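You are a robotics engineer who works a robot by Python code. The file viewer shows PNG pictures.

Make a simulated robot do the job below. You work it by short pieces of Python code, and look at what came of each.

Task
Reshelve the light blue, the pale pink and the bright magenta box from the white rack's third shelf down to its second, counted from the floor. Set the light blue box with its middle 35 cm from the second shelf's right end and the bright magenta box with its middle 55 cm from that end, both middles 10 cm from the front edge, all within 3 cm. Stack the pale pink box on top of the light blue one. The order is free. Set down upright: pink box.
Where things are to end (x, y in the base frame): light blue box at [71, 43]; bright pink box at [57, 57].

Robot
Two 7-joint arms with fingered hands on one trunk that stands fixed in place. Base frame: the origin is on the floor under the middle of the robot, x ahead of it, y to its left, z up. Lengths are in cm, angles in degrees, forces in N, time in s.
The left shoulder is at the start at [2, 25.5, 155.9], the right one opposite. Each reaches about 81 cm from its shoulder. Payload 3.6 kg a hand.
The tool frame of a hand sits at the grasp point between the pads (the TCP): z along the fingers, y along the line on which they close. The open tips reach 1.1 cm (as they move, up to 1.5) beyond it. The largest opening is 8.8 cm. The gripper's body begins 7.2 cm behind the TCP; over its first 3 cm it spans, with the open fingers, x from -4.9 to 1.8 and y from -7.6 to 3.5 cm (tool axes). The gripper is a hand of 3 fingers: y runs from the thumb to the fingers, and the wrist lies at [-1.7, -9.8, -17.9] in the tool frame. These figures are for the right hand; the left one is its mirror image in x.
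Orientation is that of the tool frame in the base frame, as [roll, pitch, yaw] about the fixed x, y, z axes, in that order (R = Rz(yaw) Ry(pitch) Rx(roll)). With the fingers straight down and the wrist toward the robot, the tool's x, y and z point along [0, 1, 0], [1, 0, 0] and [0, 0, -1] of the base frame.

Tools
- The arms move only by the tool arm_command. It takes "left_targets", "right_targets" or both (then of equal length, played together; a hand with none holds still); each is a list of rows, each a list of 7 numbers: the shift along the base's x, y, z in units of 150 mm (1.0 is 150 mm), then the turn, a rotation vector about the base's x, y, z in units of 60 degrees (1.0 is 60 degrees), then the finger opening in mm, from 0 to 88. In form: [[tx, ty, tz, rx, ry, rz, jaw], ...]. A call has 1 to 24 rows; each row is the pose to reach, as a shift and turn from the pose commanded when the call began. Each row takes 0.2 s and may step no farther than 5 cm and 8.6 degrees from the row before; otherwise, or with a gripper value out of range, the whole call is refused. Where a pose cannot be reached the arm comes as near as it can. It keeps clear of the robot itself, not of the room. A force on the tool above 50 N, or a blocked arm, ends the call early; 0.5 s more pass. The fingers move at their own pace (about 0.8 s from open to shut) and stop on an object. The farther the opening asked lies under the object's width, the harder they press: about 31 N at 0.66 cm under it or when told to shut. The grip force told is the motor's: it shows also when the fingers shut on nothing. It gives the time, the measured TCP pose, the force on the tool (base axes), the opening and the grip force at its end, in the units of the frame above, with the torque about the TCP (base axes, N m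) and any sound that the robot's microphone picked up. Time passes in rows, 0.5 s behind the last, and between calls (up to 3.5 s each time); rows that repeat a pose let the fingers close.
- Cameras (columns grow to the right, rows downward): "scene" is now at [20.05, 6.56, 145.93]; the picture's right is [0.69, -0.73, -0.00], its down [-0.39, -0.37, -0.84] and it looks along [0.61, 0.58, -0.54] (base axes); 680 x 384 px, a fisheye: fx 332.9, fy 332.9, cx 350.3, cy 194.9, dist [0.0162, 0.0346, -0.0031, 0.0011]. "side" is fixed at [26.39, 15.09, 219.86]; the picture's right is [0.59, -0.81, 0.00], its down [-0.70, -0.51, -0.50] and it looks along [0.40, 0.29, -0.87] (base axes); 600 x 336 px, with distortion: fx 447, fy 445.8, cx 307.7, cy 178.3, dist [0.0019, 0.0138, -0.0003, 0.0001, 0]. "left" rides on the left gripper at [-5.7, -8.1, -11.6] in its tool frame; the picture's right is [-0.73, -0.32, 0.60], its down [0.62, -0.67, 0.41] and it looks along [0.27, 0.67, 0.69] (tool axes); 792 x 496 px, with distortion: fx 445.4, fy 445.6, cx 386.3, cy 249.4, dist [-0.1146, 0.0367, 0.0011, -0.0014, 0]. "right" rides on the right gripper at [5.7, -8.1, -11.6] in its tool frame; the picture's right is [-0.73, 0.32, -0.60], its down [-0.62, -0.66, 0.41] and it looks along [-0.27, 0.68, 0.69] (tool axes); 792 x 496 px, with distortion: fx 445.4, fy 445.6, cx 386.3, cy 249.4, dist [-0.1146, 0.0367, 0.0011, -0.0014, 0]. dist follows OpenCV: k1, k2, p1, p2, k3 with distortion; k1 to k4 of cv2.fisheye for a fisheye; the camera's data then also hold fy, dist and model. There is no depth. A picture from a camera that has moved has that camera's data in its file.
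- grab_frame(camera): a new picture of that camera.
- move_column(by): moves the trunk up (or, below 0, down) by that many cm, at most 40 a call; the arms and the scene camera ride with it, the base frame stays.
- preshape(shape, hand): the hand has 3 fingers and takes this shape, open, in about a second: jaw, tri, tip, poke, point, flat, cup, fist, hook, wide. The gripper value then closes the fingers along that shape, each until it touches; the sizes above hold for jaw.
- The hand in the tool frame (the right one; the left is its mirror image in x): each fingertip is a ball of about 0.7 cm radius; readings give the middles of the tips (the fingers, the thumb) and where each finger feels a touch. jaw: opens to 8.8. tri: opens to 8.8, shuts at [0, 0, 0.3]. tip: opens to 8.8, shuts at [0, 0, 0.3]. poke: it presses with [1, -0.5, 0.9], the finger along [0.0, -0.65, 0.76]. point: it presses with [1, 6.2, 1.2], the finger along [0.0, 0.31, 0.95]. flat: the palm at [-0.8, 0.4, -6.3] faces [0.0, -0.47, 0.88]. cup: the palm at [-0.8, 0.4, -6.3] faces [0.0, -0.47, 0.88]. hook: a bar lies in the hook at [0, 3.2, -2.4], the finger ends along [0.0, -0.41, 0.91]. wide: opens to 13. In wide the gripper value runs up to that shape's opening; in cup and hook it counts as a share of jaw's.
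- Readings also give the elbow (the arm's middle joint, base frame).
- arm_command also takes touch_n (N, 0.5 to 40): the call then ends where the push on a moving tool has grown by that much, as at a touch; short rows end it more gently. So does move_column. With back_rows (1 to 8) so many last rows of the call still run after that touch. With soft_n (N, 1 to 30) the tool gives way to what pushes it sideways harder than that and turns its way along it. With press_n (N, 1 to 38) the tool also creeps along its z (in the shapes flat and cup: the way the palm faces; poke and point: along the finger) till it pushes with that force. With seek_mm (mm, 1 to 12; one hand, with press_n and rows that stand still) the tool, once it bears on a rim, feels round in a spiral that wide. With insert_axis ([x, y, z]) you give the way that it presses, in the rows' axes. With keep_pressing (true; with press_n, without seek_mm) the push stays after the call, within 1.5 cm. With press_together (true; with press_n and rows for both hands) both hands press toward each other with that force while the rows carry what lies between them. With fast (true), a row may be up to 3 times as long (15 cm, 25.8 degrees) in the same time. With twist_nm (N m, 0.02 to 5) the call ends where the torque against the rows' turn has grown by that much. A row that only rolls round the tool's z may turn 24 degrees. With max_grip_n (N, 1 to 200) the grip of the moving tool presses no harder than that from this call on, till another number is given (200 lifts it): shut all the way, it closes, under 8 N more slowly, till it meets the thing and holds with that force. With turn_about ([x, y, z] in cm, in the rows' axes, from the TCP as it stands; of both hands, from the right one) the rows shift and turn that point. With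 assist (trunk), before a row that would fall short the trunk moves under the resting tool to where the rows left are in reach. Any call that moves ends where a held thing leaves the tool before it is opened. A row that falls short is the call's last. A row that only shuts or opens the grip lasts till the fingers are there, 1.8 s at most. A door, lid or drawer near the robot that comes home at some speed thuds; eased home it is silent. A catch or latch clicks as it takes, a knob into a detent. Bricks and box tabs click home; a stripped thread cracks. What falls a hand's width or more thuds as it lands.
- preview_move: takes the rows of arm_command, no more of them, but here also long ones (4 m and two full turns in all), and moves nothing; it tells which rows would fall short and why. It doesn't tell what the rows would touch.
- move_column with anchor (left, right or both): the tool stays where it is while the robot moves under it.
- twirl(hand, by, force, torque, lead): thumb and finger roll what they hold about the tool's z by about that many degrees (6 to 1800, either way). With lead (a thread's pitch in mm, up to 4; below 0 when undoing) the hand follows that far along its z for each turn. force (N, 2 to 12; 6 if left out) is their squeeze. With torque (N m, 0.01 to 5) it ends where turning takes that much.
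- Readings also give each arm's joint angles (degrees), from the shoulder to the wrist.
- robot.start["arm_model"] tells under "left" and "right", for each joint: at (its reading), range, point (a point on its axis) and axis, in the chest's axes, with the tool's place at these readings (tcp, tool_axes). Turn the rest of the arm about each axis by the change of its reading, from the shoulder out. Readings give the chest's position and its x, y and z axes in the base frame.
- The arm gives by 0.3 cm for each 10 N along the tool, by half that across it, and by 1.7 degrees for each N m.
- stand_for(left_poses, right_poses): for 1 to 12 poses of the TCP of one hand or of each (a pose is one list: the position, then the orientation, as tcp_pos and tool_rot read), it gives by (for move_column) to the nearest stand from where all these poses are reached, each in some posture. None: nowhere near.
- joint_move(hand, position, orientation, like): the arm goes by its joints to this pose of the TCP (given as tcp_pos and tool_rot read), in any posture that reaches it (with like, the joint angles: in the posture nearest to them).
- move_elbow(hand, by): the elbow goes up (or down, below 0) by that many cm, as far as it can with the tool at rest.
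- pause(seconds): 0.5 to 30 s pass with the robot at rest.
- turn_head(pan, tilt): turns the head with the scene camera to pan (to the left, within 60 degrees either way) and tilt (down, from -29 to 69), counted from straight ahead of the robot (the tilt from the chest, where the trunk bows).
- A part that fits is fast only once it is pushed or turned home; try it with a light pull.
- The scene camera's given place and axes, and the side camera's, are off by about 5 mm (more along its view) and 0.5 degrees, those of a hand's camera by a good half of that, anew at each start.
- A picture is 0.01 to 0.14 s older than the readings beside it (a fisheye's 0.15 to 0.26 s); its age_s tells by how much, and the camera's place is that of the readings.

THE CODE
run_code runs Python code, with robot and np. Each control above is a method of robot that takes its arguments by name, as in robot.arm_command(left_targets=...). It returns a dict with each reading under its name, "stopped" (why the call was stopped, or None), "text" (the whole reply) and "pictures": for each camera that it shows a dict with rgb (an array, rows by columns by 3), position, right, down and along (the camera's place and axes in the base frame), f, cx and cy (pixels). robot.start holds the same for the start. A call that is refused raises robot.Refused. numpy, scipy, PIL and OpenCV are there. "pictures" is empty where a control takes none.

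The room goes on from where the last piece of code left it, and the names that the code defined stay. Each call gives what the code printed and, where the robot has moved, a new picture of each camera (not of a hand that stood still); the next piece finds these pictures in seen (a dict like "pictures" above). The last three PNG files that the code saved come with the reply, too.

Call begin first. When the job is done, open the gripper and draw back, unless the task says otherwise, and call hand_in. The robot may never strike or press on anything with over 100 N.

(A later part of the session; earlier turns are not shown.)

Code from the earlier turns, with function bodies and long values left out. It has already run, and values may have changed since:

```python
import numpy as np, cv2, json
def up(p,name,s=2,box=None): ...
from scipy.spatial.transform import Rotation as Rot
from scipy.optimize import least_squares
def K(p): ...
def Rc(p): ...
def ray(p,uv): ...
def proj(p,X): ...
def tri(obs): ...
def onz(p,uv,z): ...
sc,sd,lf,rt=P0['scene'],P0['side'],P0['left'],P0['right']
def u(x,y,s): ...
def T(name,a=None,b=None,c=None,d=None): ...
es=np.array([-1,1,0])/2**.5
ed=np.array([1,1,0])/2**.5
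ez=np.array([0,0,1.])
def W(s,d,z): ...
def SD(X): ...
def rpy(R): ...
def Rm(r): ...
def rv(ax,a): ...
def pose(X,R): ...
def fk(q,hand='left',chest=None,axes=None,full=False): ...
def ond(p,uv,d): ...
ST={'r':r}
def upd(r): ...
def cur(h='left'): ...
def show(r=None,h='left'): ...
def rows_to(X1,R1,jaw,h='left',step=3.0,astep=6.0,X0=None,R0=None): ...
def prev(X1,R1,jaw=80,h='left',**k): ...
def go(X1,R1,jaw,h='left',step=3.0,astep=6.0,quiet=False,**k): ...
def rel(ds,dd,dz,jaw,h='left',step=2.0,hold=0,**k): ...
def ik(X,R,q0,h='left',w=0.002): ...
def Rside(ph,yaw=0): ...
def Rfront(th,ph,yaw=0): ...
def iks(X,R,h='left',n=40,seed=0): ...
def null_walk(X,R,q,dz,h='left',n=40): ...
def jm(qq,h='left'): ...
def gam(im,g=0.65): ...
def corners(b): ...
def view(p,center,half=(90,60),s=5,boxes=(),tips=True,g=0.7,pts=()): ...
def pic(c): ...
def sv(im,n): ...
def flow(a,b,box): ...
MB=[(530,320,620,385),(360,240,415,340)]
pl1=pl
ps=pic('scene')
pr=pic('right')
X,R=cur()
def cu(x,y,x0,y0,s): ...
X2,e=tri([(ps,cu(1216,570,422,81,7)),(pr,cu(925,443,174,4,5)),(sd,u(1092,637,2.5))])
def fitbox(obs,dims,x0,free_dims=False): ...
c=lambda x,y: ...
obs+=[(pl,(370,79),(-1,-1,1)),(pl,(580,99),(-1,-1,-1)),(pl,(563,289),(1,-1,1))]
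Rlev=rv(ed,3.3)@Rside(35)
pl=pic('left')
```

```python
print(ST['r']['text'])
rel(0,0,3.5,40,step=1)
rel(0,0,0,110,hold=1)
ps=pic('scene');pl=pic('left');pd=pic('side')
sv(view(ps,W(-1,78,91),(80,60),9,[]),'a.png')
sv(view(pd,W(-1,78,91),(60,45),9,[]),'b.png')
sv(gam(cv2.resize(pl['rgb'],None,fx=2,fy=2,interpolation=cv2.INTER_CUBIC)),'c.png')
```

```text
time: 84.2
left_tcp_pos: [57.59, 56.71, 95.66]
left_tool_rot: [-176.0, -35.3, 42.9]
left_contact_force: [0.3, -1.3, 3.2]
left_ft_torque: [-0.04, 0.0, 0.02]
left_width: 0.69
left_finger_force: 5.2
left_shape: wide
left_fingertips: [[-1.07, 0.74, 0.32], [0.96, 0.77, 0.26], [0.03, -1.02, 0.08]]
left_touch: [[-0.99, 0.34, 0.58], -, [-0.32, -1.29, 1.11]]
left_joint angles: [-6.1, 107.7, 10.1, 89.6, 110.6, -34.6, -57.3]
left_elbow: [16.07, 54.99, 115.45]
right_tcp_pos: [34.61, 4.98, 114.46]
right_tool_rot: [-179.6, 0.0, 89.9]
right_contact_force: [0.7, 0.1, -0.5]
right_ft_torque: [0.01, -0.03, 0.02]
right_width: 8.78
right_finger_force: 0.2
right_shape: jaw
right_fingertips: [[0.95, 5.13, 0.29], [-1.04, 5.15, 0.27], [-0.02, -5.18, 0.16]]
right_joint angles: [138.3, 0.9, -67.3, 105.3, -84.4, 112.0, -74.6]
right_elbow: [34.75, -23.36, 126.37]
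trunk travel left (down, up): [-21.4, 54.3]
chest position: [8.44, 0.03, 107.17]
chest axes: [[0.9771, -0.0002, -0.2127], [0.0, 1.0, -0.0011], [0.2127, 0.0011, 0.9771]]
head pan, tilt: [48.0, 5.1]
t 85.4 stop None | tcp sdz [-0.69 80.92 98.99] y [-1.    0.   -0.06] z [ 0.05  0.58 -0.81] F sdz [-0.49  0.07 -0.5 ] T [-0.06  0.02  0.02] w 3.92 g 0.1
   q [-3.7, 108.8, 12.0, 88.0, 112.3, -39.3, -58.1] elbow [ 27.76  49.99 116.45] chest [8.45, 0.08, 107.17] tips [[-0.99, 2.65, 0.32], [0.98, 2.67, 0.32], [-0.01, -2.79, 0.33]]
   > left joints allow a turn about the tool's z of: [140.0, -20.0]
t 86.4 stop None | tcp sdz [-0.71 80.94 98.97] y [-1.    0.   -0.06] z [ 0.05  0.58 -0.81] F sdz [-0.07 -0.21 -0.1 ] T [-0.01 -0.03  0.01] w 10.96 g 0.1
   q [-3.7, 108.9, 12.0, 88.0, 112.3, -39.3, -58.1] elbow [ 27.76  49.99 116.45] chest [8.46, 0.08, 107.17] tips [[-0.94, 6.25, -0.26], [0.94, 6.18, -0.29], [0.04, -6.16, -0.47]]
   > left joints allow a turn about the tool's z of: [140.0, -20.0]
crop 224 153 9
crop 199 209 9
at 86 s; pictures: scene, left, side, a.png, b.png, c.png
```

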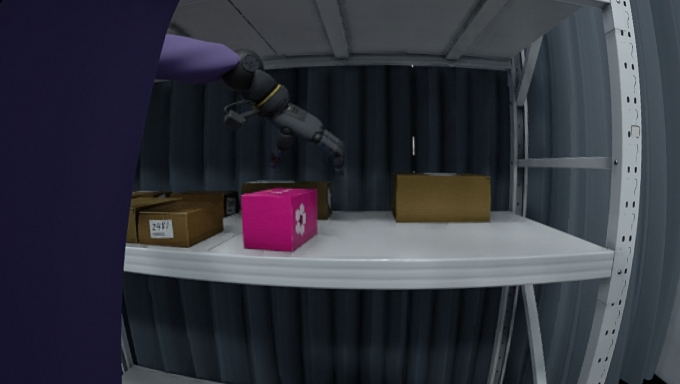

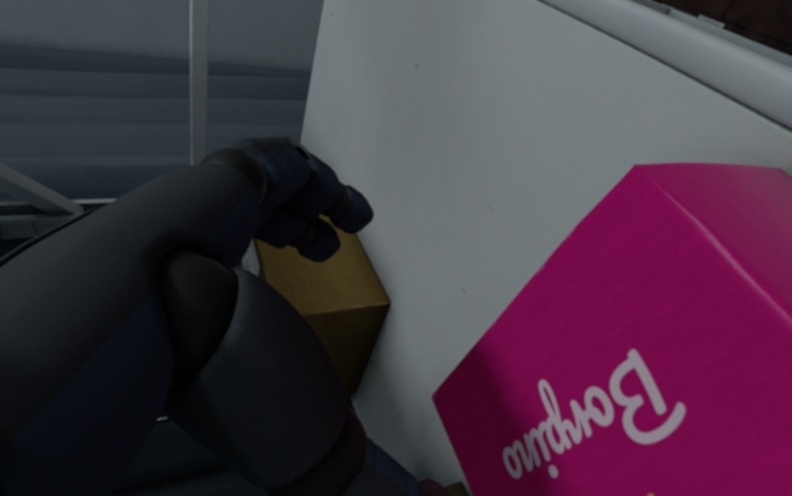

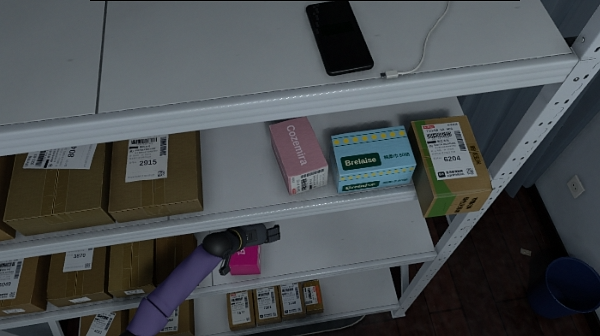

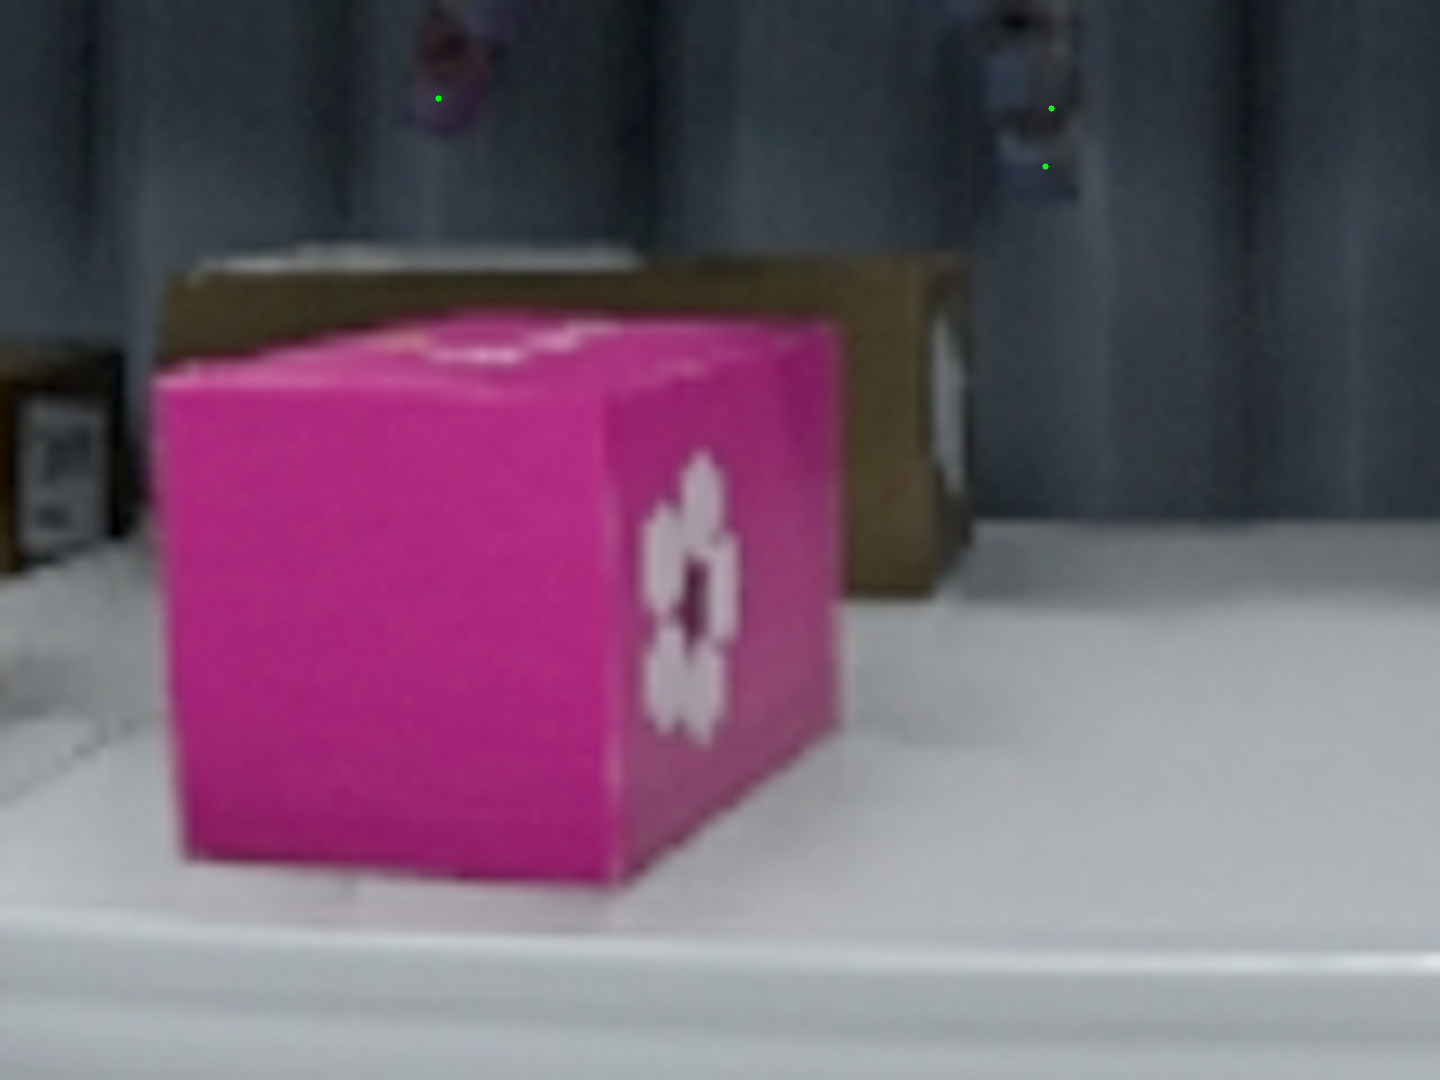

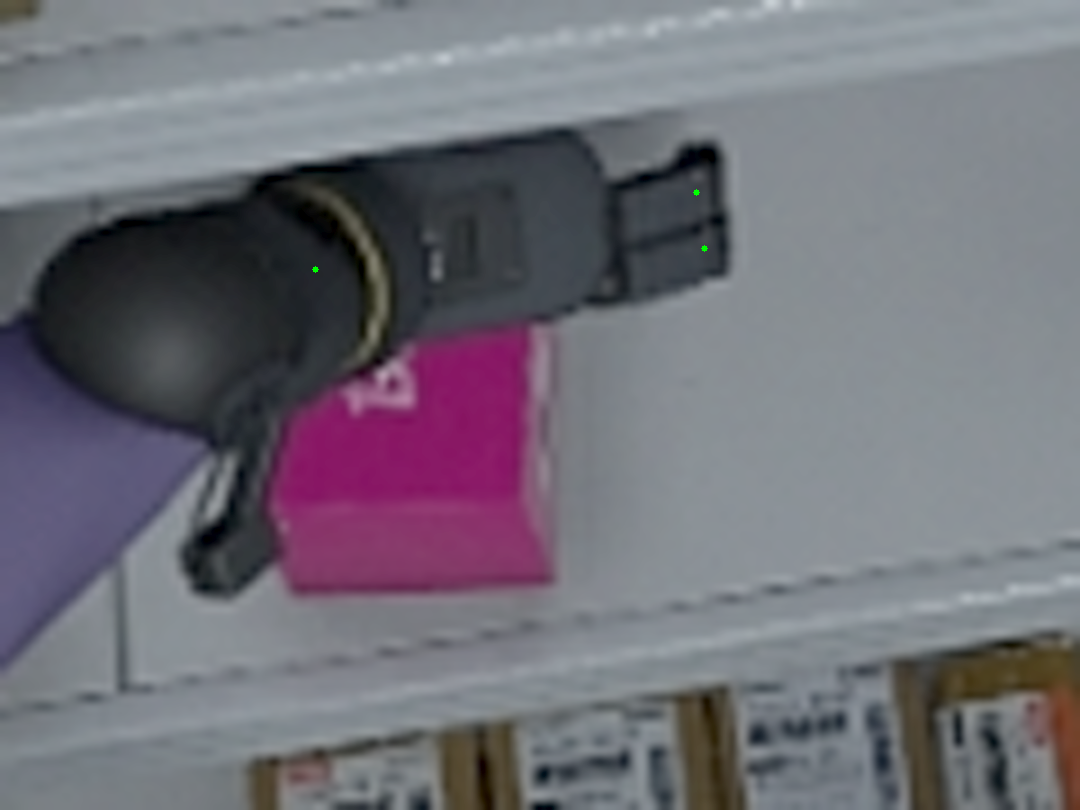

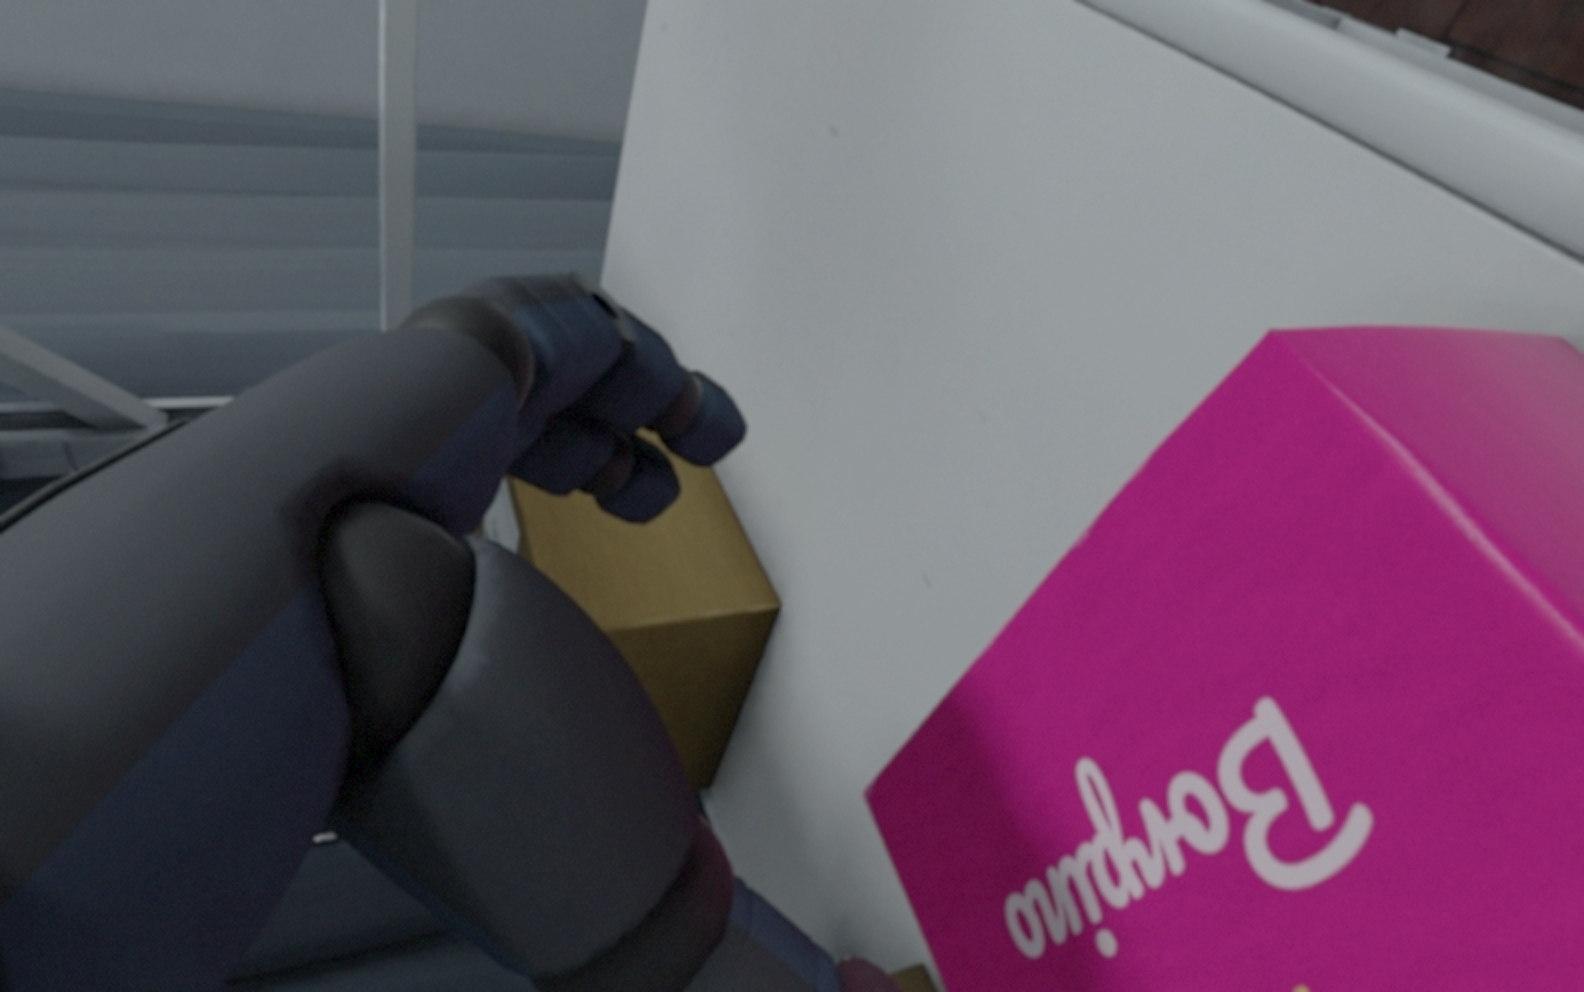

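```python
c=lambda x,y:cu(x,y,224,153,9);c2=lambda x,y:cu(x,y,199,209,9)
obs=[(ps,c(155,378),(1,-1,1)),(ps,c(606,392),(-1,-1,1)),(ps,c(184,858),(1,-1,-1)),(ps,c(622,885),(-1,-1,-1)),(ps,c(842,725),(-1,1,-1)),(ps,c(838,322),(-1,1,1)),(ps,c(470,314),(1,1,1)),
 (pd,c2(552,580),(-1,-1,-1)),(pd,c2(292,595),(1,-1,-1)),(pd,c2(525,497),(-1,-1,1)),
 (pl,u(1272,331,2),(-1,-1,1)),(pl,u(1560,338,2),(-1,-1,-1)),(pl,u(865,795,2),(-1,1,1))]
v=fitbox(obs,np.array([8.9,14.2,9.0]),[3,80,90],True)
v=fitbox(obs[:7],np.array([8.9,14.2,9.0]),[3,80,90])
```

```text
centre [ 3.96 81.07 89.85] turn about s,d,z [ 0.66 -0.56 -8.14] dims [ 8.36 14.93  8.98] rms 2.09
centre [ 3.61 80.59 90.2 ] turn about s,d,z [-0.67  0.09 -7.87] dims [ 8.9 14.2  9. ] rms 0.27
at 86 s; pictures: none, as the robot has not moved
```

```python
def Rg(th,ph,yaw): return rv(ez,yaw)@rv(ed,-th)@Rside(ph)
mag=dict(s=3.7,d=80.8,z0=85.6,w=8.9,l=14.2,h=9.0,yaw=-8)
R1=Rg(14,22,-8)
go(W(3.4,80.8,98.5),R1,122,step=1.5,astep=4)
go(W(3.4,80.8,92.6),R1,122,step=1.0,touch_n=3)
ps=pic('scene');X,R=cur()
sv(view(ps,X+[0,0,1],(80,60),9,[mag]),'a.png')
```

```text
t 88.1 stop None | tcp sdz [ 3.49 80.74 98.58] y [-0.96 -0.14  0.25] z [-0.28  0.34 -0.9 ] F sdz [ 0.35 -0.35 -0.5 ] T [ 0.01  0.03 -0.02] w 12.35 g 0.0
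   q [-14.8, 99.7, 26.7, 68.2, 144.4, -59.2, -87.6] elbow [ 28.98  50.23 111.38] chest [8.43, 0.14, 107.05] tips [[-0.97, 6.87, -0.74], [0.96, 6.82, -0.88], [-0.07, -6.84, -0.98]]
   > left joints allow a turn about the tool's z of: [90.0, -250.0]
t 90.9 stop stopped in row 6 (left hand): the force on the tool changed by as much as was asked; the commanded pose now lies on the row's line, as far along as the tool got | tcp sdz [ 3.44 80.9  93.83] y [-0.96 -0.13  0.24] z [-0.27  0.34 -0.9 ] F sdz [0.64 1.06 0.1 ] T [-0.01  0.01  0.02] w 12.26 g 0.1
   q [-21.8, 98.4, 26.6, 69.2, 148.6, -54.1, -93.7] elbow [ 28.53  50.51 110.32] chest [8.43, 0.15, 107.05] tips [[-0.97, 6.87, -0.74], [0.96, 6.82, -0.88], [-0.07, -6.9, -0.99]]
   > left_touch: [-, -, [0.1, -4.41, -2.26]]
   > left joints allow a turn about the tool's z of: [100.0, -230.0]
   > stopped in row 6 (left hand): the force on the tool changed by as much as was asked; the commanded pose now lies on the row's line, as far along as the tool got
crop 203 130 9
at 91 s; pictures: scene, left, side, a.png
```

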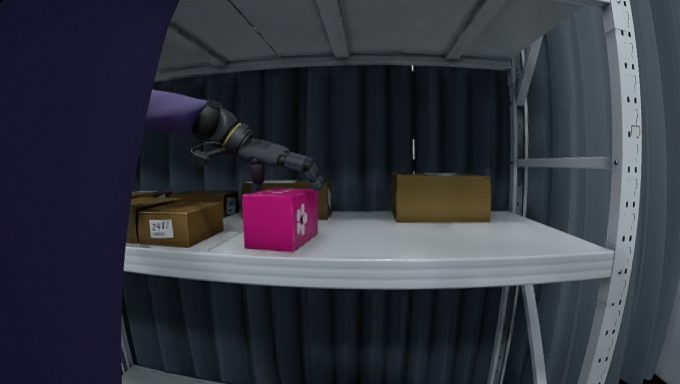

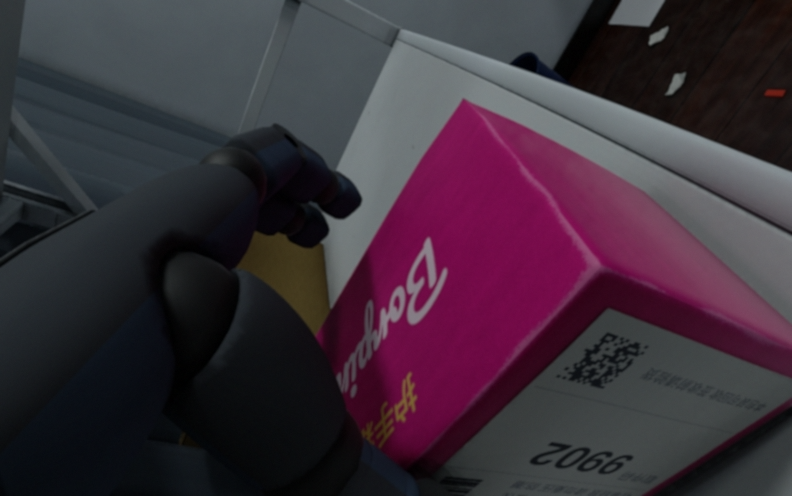

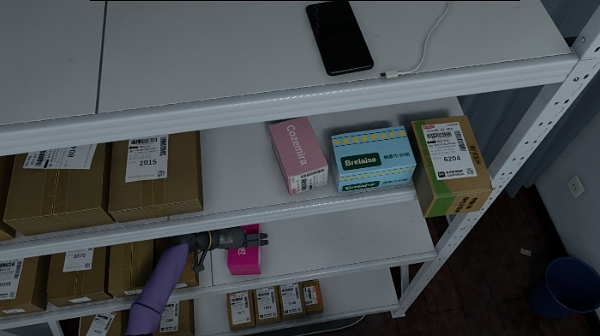

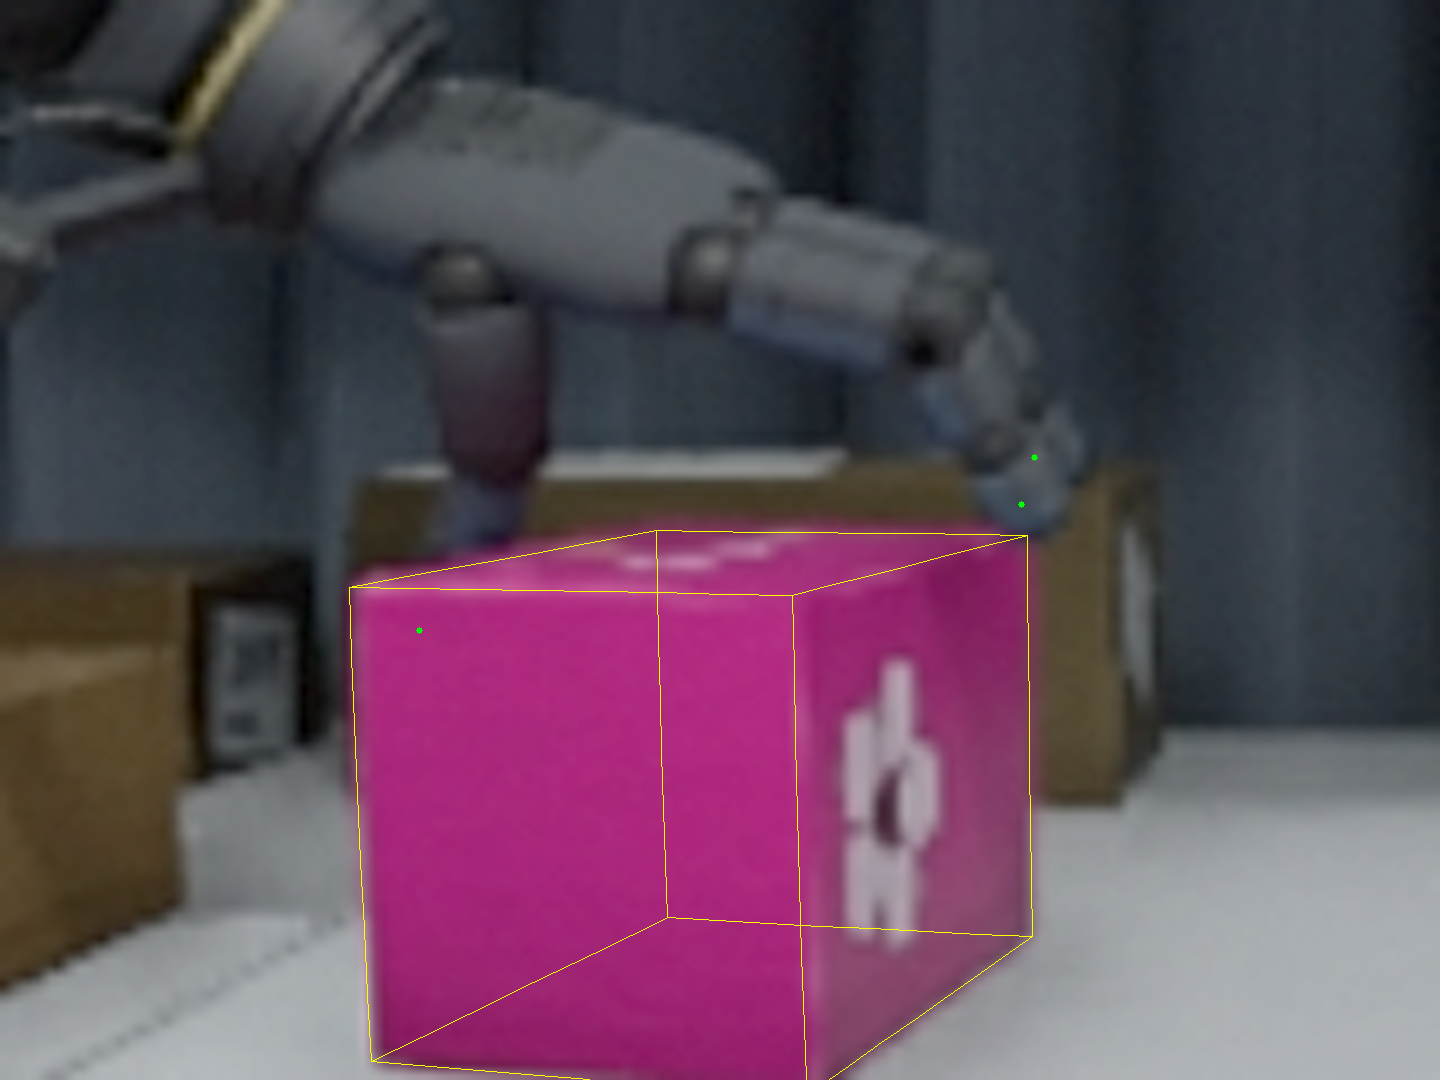

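```python
rel(1.2,0.17,0.0,122,step=0.6)
rel(0,0,-1.5,122,step=0.5,touch_n=3)
ps=pic('scene');X,R=cur()
a=view(ps,W(3.7,80.8,94),(70,50),6,[])
rel(0,0,0,60,hold=1,max_grip_n=4)
ps=pic('scene');X,R=cur()
b=view(ps,W(3.7,80.8,94),(70,50),6,[])
sv(np.hstack([a,b]),'a.png')
```

```text
t 92.0 stop None | tcp sdz [ 4.6  80.94 93.8 ] y [-0.96 -0.13  0.24] z [-0.27  0.34 -0.9 ] F sdz [ 0.42 -0.57 -0.8 ] T [ 0.01  0.02 -0.01] w 12.27 g 0.1
   q [-20.2, 96.9, 26.7, 68.2, 147.0, -56.2, -93.8] elbow [ 29.34  50.2  109.55] chest [8.43, 0.14, 107.05] tips [[-0.97, 6.87, -0.74], [0.96, 6.82, -0.88], [-0.07, -6.9, -0.99]]
   > left joints allow a turn about the tool's z of: [90.0, -250.0]
t 93.1 stop None | tcp sdz [ 4.55 81.15 92.22] y [-0.96 -0.13  0.24] z [-0.27  0.34 -0.9 ] F sdz [-0.57  0.14 -0.4 ] T [ 0.01 -0.02  0.  ] w 12.27 g 0.0
   q [-23.5, 97.2, 26.7, 67.9, 150.0, -54.5, -96.8] elbow [ 28.99  50.61 109.6 ] chest [8.43, 0.14, 107.05] tips [[-0.97, 6.87, -0.74], [0.96, 6.82, -0.88], [-0.07, -6.9, -0.99]]
   > left joints allow a turn about the tool's z of: [90.0, -250.0]
crop 212 144 6
t 94.4 stop None | tcp sdz [ 4.54 81.12 92.61] y [-0.96 -0.14  0.25] z [-0.28  0.34 -0.9 ] F sdz [-0.92  0.21  5.  ] T [ 0.11 -0.09 -0.18] w 9.91 g 4.3
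   q [-23.6, 97.3, 26.9, 67.7, 150.5, -54.7, -97.0] elbow [ 28.88  50.33 109.66] chest [8.41, 0.09, 107.05] tips [[-1.0, 6.26, -0.33], [1.04, 6.31, -0.35], [0.1, -5.26, 0.08]]
   > left_touch: [[-1.04, 5.62, -1.33], [0.86, 5.57, -0.42], [-0.31, -3.19, -3.41]]
   > left joints allow a turn about the tool's z of: [90.0, -250.0]
crop 211 145 6
at 94 s; pictures: scene, left, side, a.png
```

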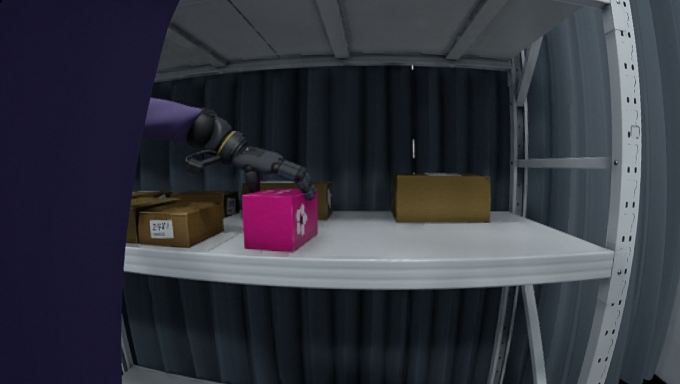

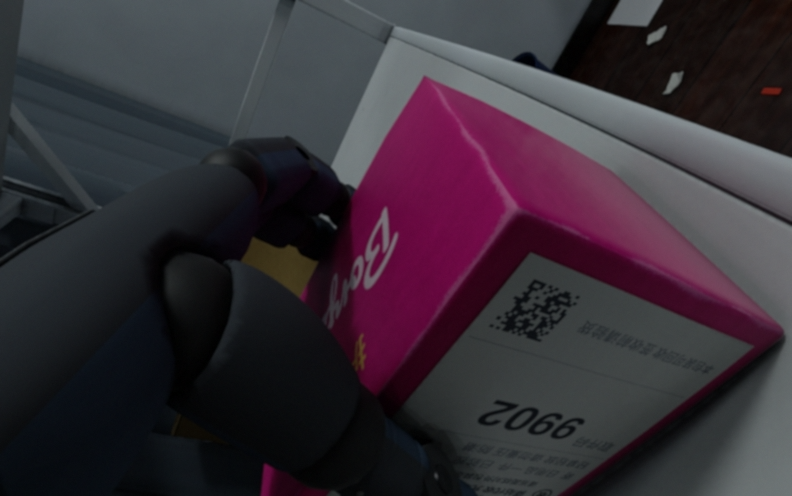

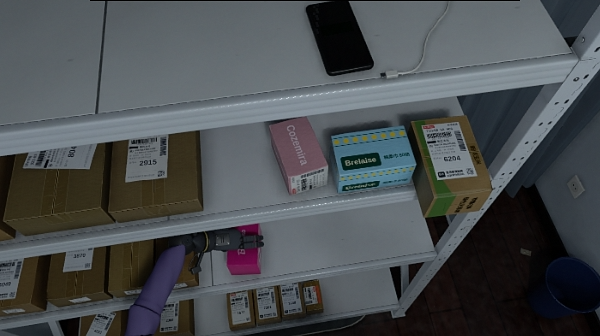

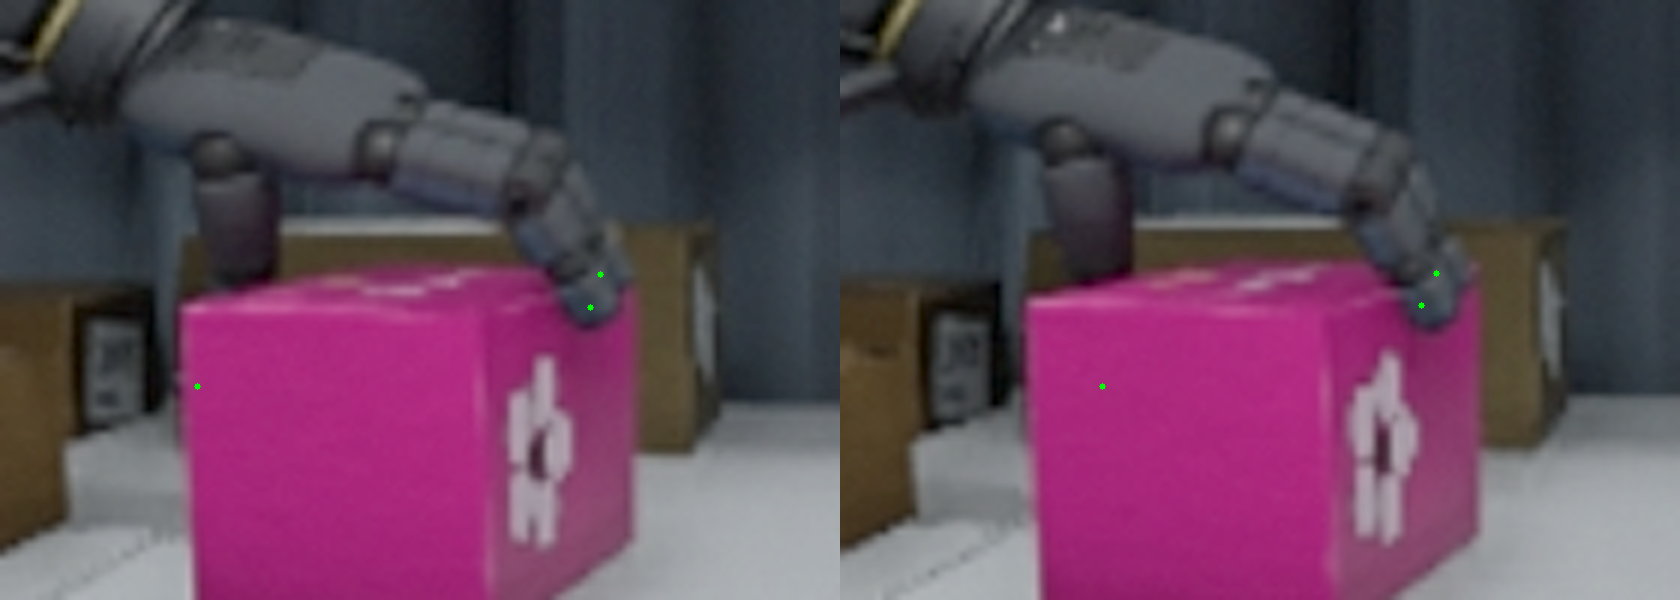

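```python
rel(0,0,0,125,hold=1,max_grip_n=18)
rel(0,0,7,125,step=1.5)
go(W(-12,64,99),Rside(0),130,step=2.5,astep=4)
```

```text
t 96.0 stop None | tcp sdz [ 4.5  81.15 92.59] y [-0.96 -0.14  0.25] z [-0.28  0.33 -0.9 ] F sdz [ 0.07 -0.35  0.1 ] T [ 0.    0.01 -0.04] w 12.68 g 0.1
   q [-23.6, 97.4, 26.9, 67.7, 150.6, -54.7, -97.0] elbow [ 28.93  50.75 109.6 ] chest [8.43, 0.14, 107.05] tips [[-1.04, 6.99, -0.85], [0.98, 6.99, -0.93], [0.02, -6.96, -1.2]]
   > left joints allow a turn about the tool's z of: [90.0, -250.0]
t 97.5 stop None | tcp sdz [ 4.58 81.18 99.24] y [-0.96 -0.13  0.24] z [-0.27  0.35 -0.9 ] F sdz [-0.64  0.35  0.  ] T [ 0.01  0.01 -0.01] w 12.65 g 0.0
   q [-14.4, 99.4, 27.9, 66.3, 143.3, -61.2, -87.7] elbow [ 28.79  50.36 111.35] chest [8.43, 0.14, 107.05] tips [[-1.04, 6.99, -0.85], [0.98, 6.99, -0.93], [-0.11, -7.01, -1.13]]
   > left joints allow a turn about the tool's z of: [90.0, -240.0]
t 99.8 stop None | tcp sdz [-11.79  63.93  99.02] y [-1.   -0.   -0.01] z [ 0.01  0.   -1.  ] F sdz [-0.21 -0.21 -0.3 ] T [ 0.01  0.04 -0.02] w 13.01 g 0.0
   q [-13.1, 120.3, 22.4, 99.3, 136.4, -48.0, -34.9] elbow [ 22.56  50.74 120.55] chest [8.46, 0.13, 107.16] tips [[-1.01, 7.25, -1.04], [1.0, 7.24, -1.16], [-0.05, -7.27, -1.27]]
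   > left joints allow a turn about the tool's z of: [110.0, -40.0]
at 100 s; pictures: scene, left, side
```

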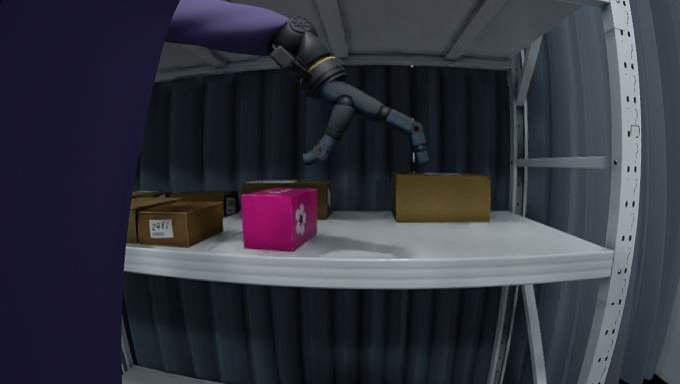

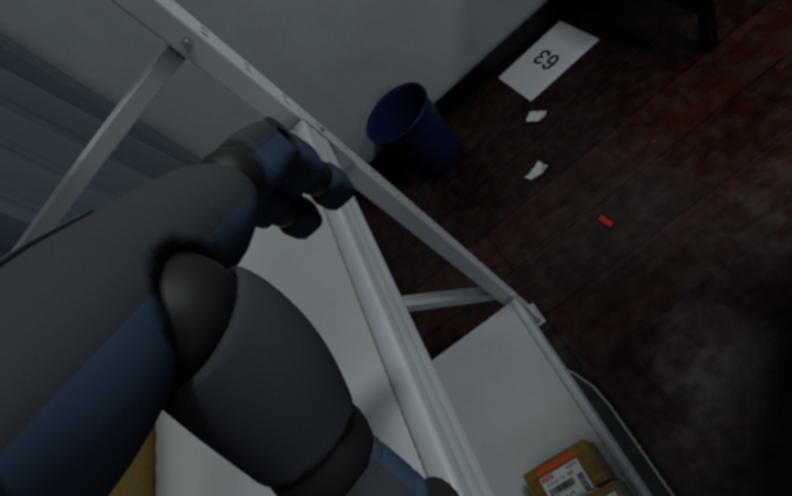

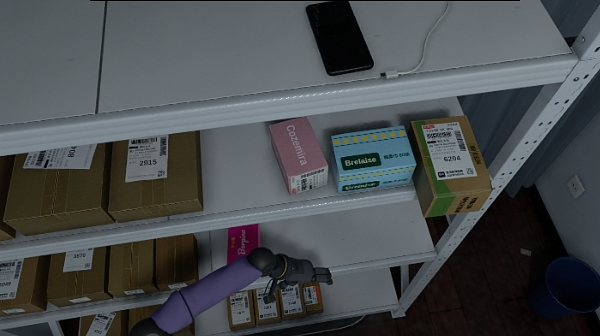

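```python
print(SD(seen['scene']['position']))
go(W(-15,54,89.5),Rside(-4),130,step=2.5,astep=4)
upd(robot.turn_head(pan=44,tilt=0))
def rect(p,X,R,x=0,s=40,yr=(-9,9),zr=(-9,2)):
    ys=np.arange(yr[0],yr[1],1/s);zs=np.arange(zr[0],zr[1],1/s);Y,Z=np.meshgrid(ys,zs)
    P=X+np.stack([np.full_like(Y,x),Y,Z],-1).reshape(-1,3)@R.T
    uv=proj(p,P).reshape(Y.shape+(2,)).astype(np.float32)
    im=gam(cv2.remap(p['rgb'],uv[...,0],uv[...,1],cv2.INTER_CUBIC),0.55)
    ov=im.copy()
    for y in range(yr[0],yr[1]): cv2.line(ov,((y-yr[0])*s,0),((y-yr[0])*s,im.shape[0]),(255,255,0) if y%5==0 else (255,255,255),1)
    for z in range(zr[0],zr[1]): cv2.line(ov,(0,(z-zr[0])*s),(im.shape[1],(z-zr[0])*s),(255,255,0) if z%5==0 else (255,255,255),1)
    im=cv2.addWeighted(im,.7,ov,.3,0)
    for t in ST['r']['left_fingertips']: cv2.circle(im,(int((t[1]-yr[0])*s),int((t[2]-zr[0])*s)),3,(0,255,0),-1)
    return im
ims=[];PROF={}
for j in (130,112,100,88,75,62):
    r=upd(robot.arm_command(left_targets=[[0,0,0,0,0,0,j]]*3));print(j,r['left_width'],r['left_fingertips'])
    p=pic('scene');X,R=cur();im=rect(p,X,R,-0.5);cv2.putText(im,str(j),(10,30),0,1,(255,255,0),2);ims.append(im);PROF[j]=(p,X,R)
sv(np.vstack([np.hstack(ims[i:i+2]) for i in (0,2,4)]),'a.png')
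```

```text
[-11.91  22.12  99.44]
t 101.6 stop None | tcp sdz [-15.16  53.85  89.48] y [-1. -0.  0.] z [-0.   -0.08 -1.  ] F sdz [ 0.    0.57 -0.5 ] T [ 0.01  0.   -0.03] w 13.01 g 0.1
   q [-18.7, 126.7, 15.3, 119.7, 128.5, -22.4, -19.7] elbow [ 19.6   51.24 122.14] chest [8.46, 0.14, 107.12] tips [[-1.01, 7.25, -1.04], [1.0, 7.24, -1.16], [-0.05, -7.27, -1.27]]
   > left joints allow a turn about the tool's z of: [180.0, -10.0]
130 13.01 [[-1.01, 7.25, -1.04], [1.0, 7.24, -1.16], [-0.05, -7.27, -1.27]]
112 11.25 [[-0.96, 6.26, -0.39], [0.99, 6.31, -0.35], [0.0, -6.41, -0.58]]
100 10.08 [[-1.04, 5.69, 0.0], [1.02, 5.66, 0.03], [-0.02, -5.67, -0.23]]
88 8.08 [[-1.01, 5.07, 0.26], [0.94, 5.12, 0.33], [-0.03, -5.17, 0.13]]
75 7.55 [[-0.93, 4.38, 0.4], [1.02, 4.38, 0.46], [-0.03, -4.46, 0.38]]
62 6.24 [[-0.94, 3.86, 0.42], [1.01, 3.79, 0.44], [-0.03, -3.87, 0.34]]
at 112 s; pictures: scene, left, side, a.png
```

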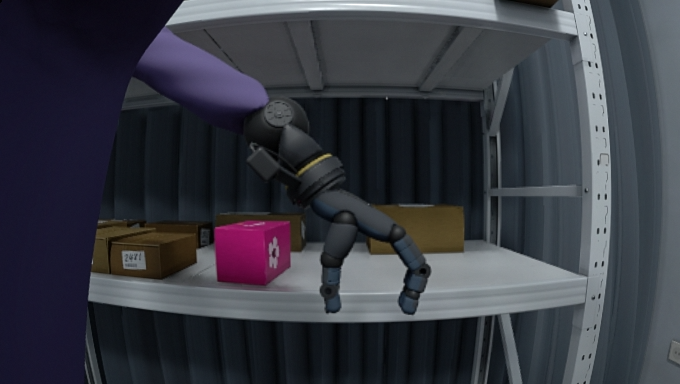

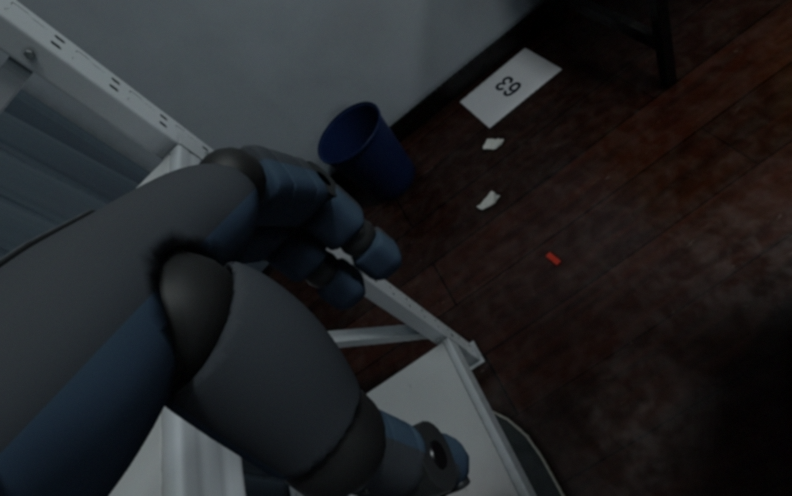

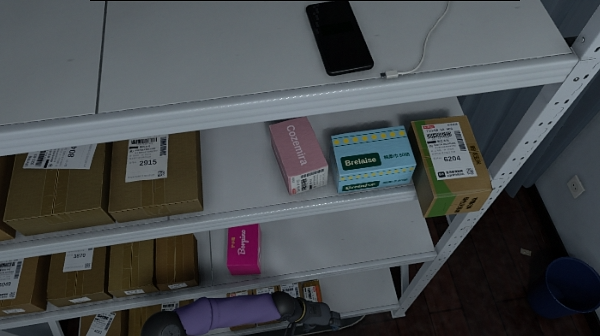

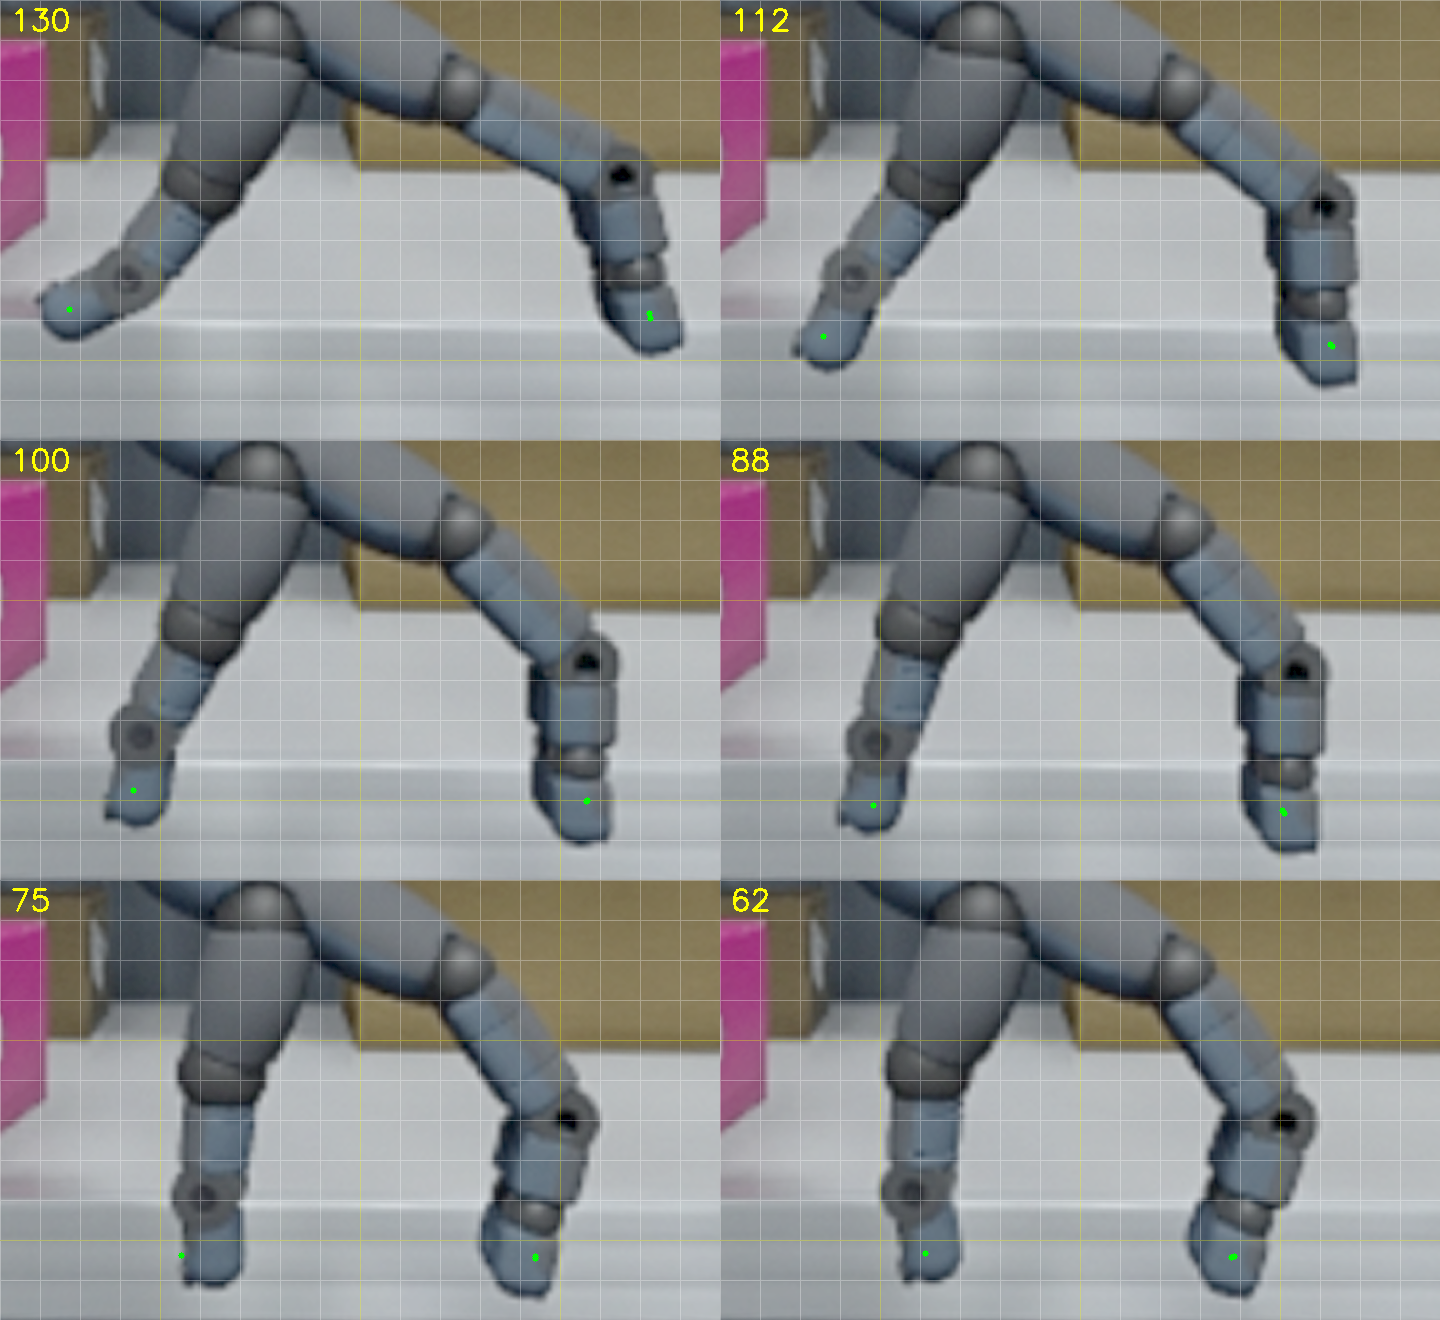

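```python
Xg=W(4.54,81.12,92.61);Rb=rv(ez,-8)
for t in ([-1.04,5.62,-1.33],[0.86,5.57,-0.42],[-0.31,-3.19,-3.41]):
    P=Xg+Rg(14,22,-8)@np.array(t);print(SD(P),'in box axes',SD(Rb.T@(P-W(3.7,80.8,0))))
go(W(-12,63,99.5),Rside(15),130,step=2.5,astep=4)
ps=pic('scene')
sv(view(ps,W(3.7,80.8,90),(60,45),12,[mag],tips=False),'a.png')
go(W(4.5,80.9,98),Rg(0,25,-8),130,step=2.0,astep=4)
```

```text
[-0.45 78.94 94.79] in box axes [-4.37 -1.26 94.79]
[-0.73 81.03 94.65] in box axes [-4.36  0.84 94.65]
[ 8.55 80.1  94.79] in box axes [ 4.71 -1.36 94.79]
t 113.2 stop None | tcp sdz [-12.05  63.17  99.45] y [-1.  0.  0.] z [-0.    0.27 -0.96] F sdz [ 0.35 -0.21  0.3 ] T [0.01 0.   0.01] w 12.96 g 0.1
   q [-1.1, 126.8, 10.0, 112.2, 122.8, -32.4, -25.8] elbow [ 23.6   47.27 124.72] chest [8.43, 0.13, 107.19] tips [[-1.01, 7.23, -1.1], [1.03, 7.17, -1.08], [-0.06, -7.09, -1.3]]
   > left joints allow a turn about the tool's z of: [170.0, -20.0]
crop 195 205 12
t 116.3 stop None | tcp sdz [ 4.52 80.82 97.85] y [-0.99 -0.14  0.  ] z [-0.06  0.41 -0.91] F sdz [-0.14  0.    0.9 ] T [0.   0.04 0.  ] w 12.96 g 0.1
   q [-7.9, 103.8, 18.2, 73.0, 132.2, -57.6, -82.1] elbow [ 28.19  50.14 113.79] chest [8.47, 0.13, 107.12] tips [[-1.01, 7.23, -1.1], [1.03, 7.17, -1.08], [-0.06, -7.09, -1.3]]
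   > left joints allow a turn about the tool's z of: [110.0, -40.0]
at 116 s; pictures: scene, left, side, a.png
```

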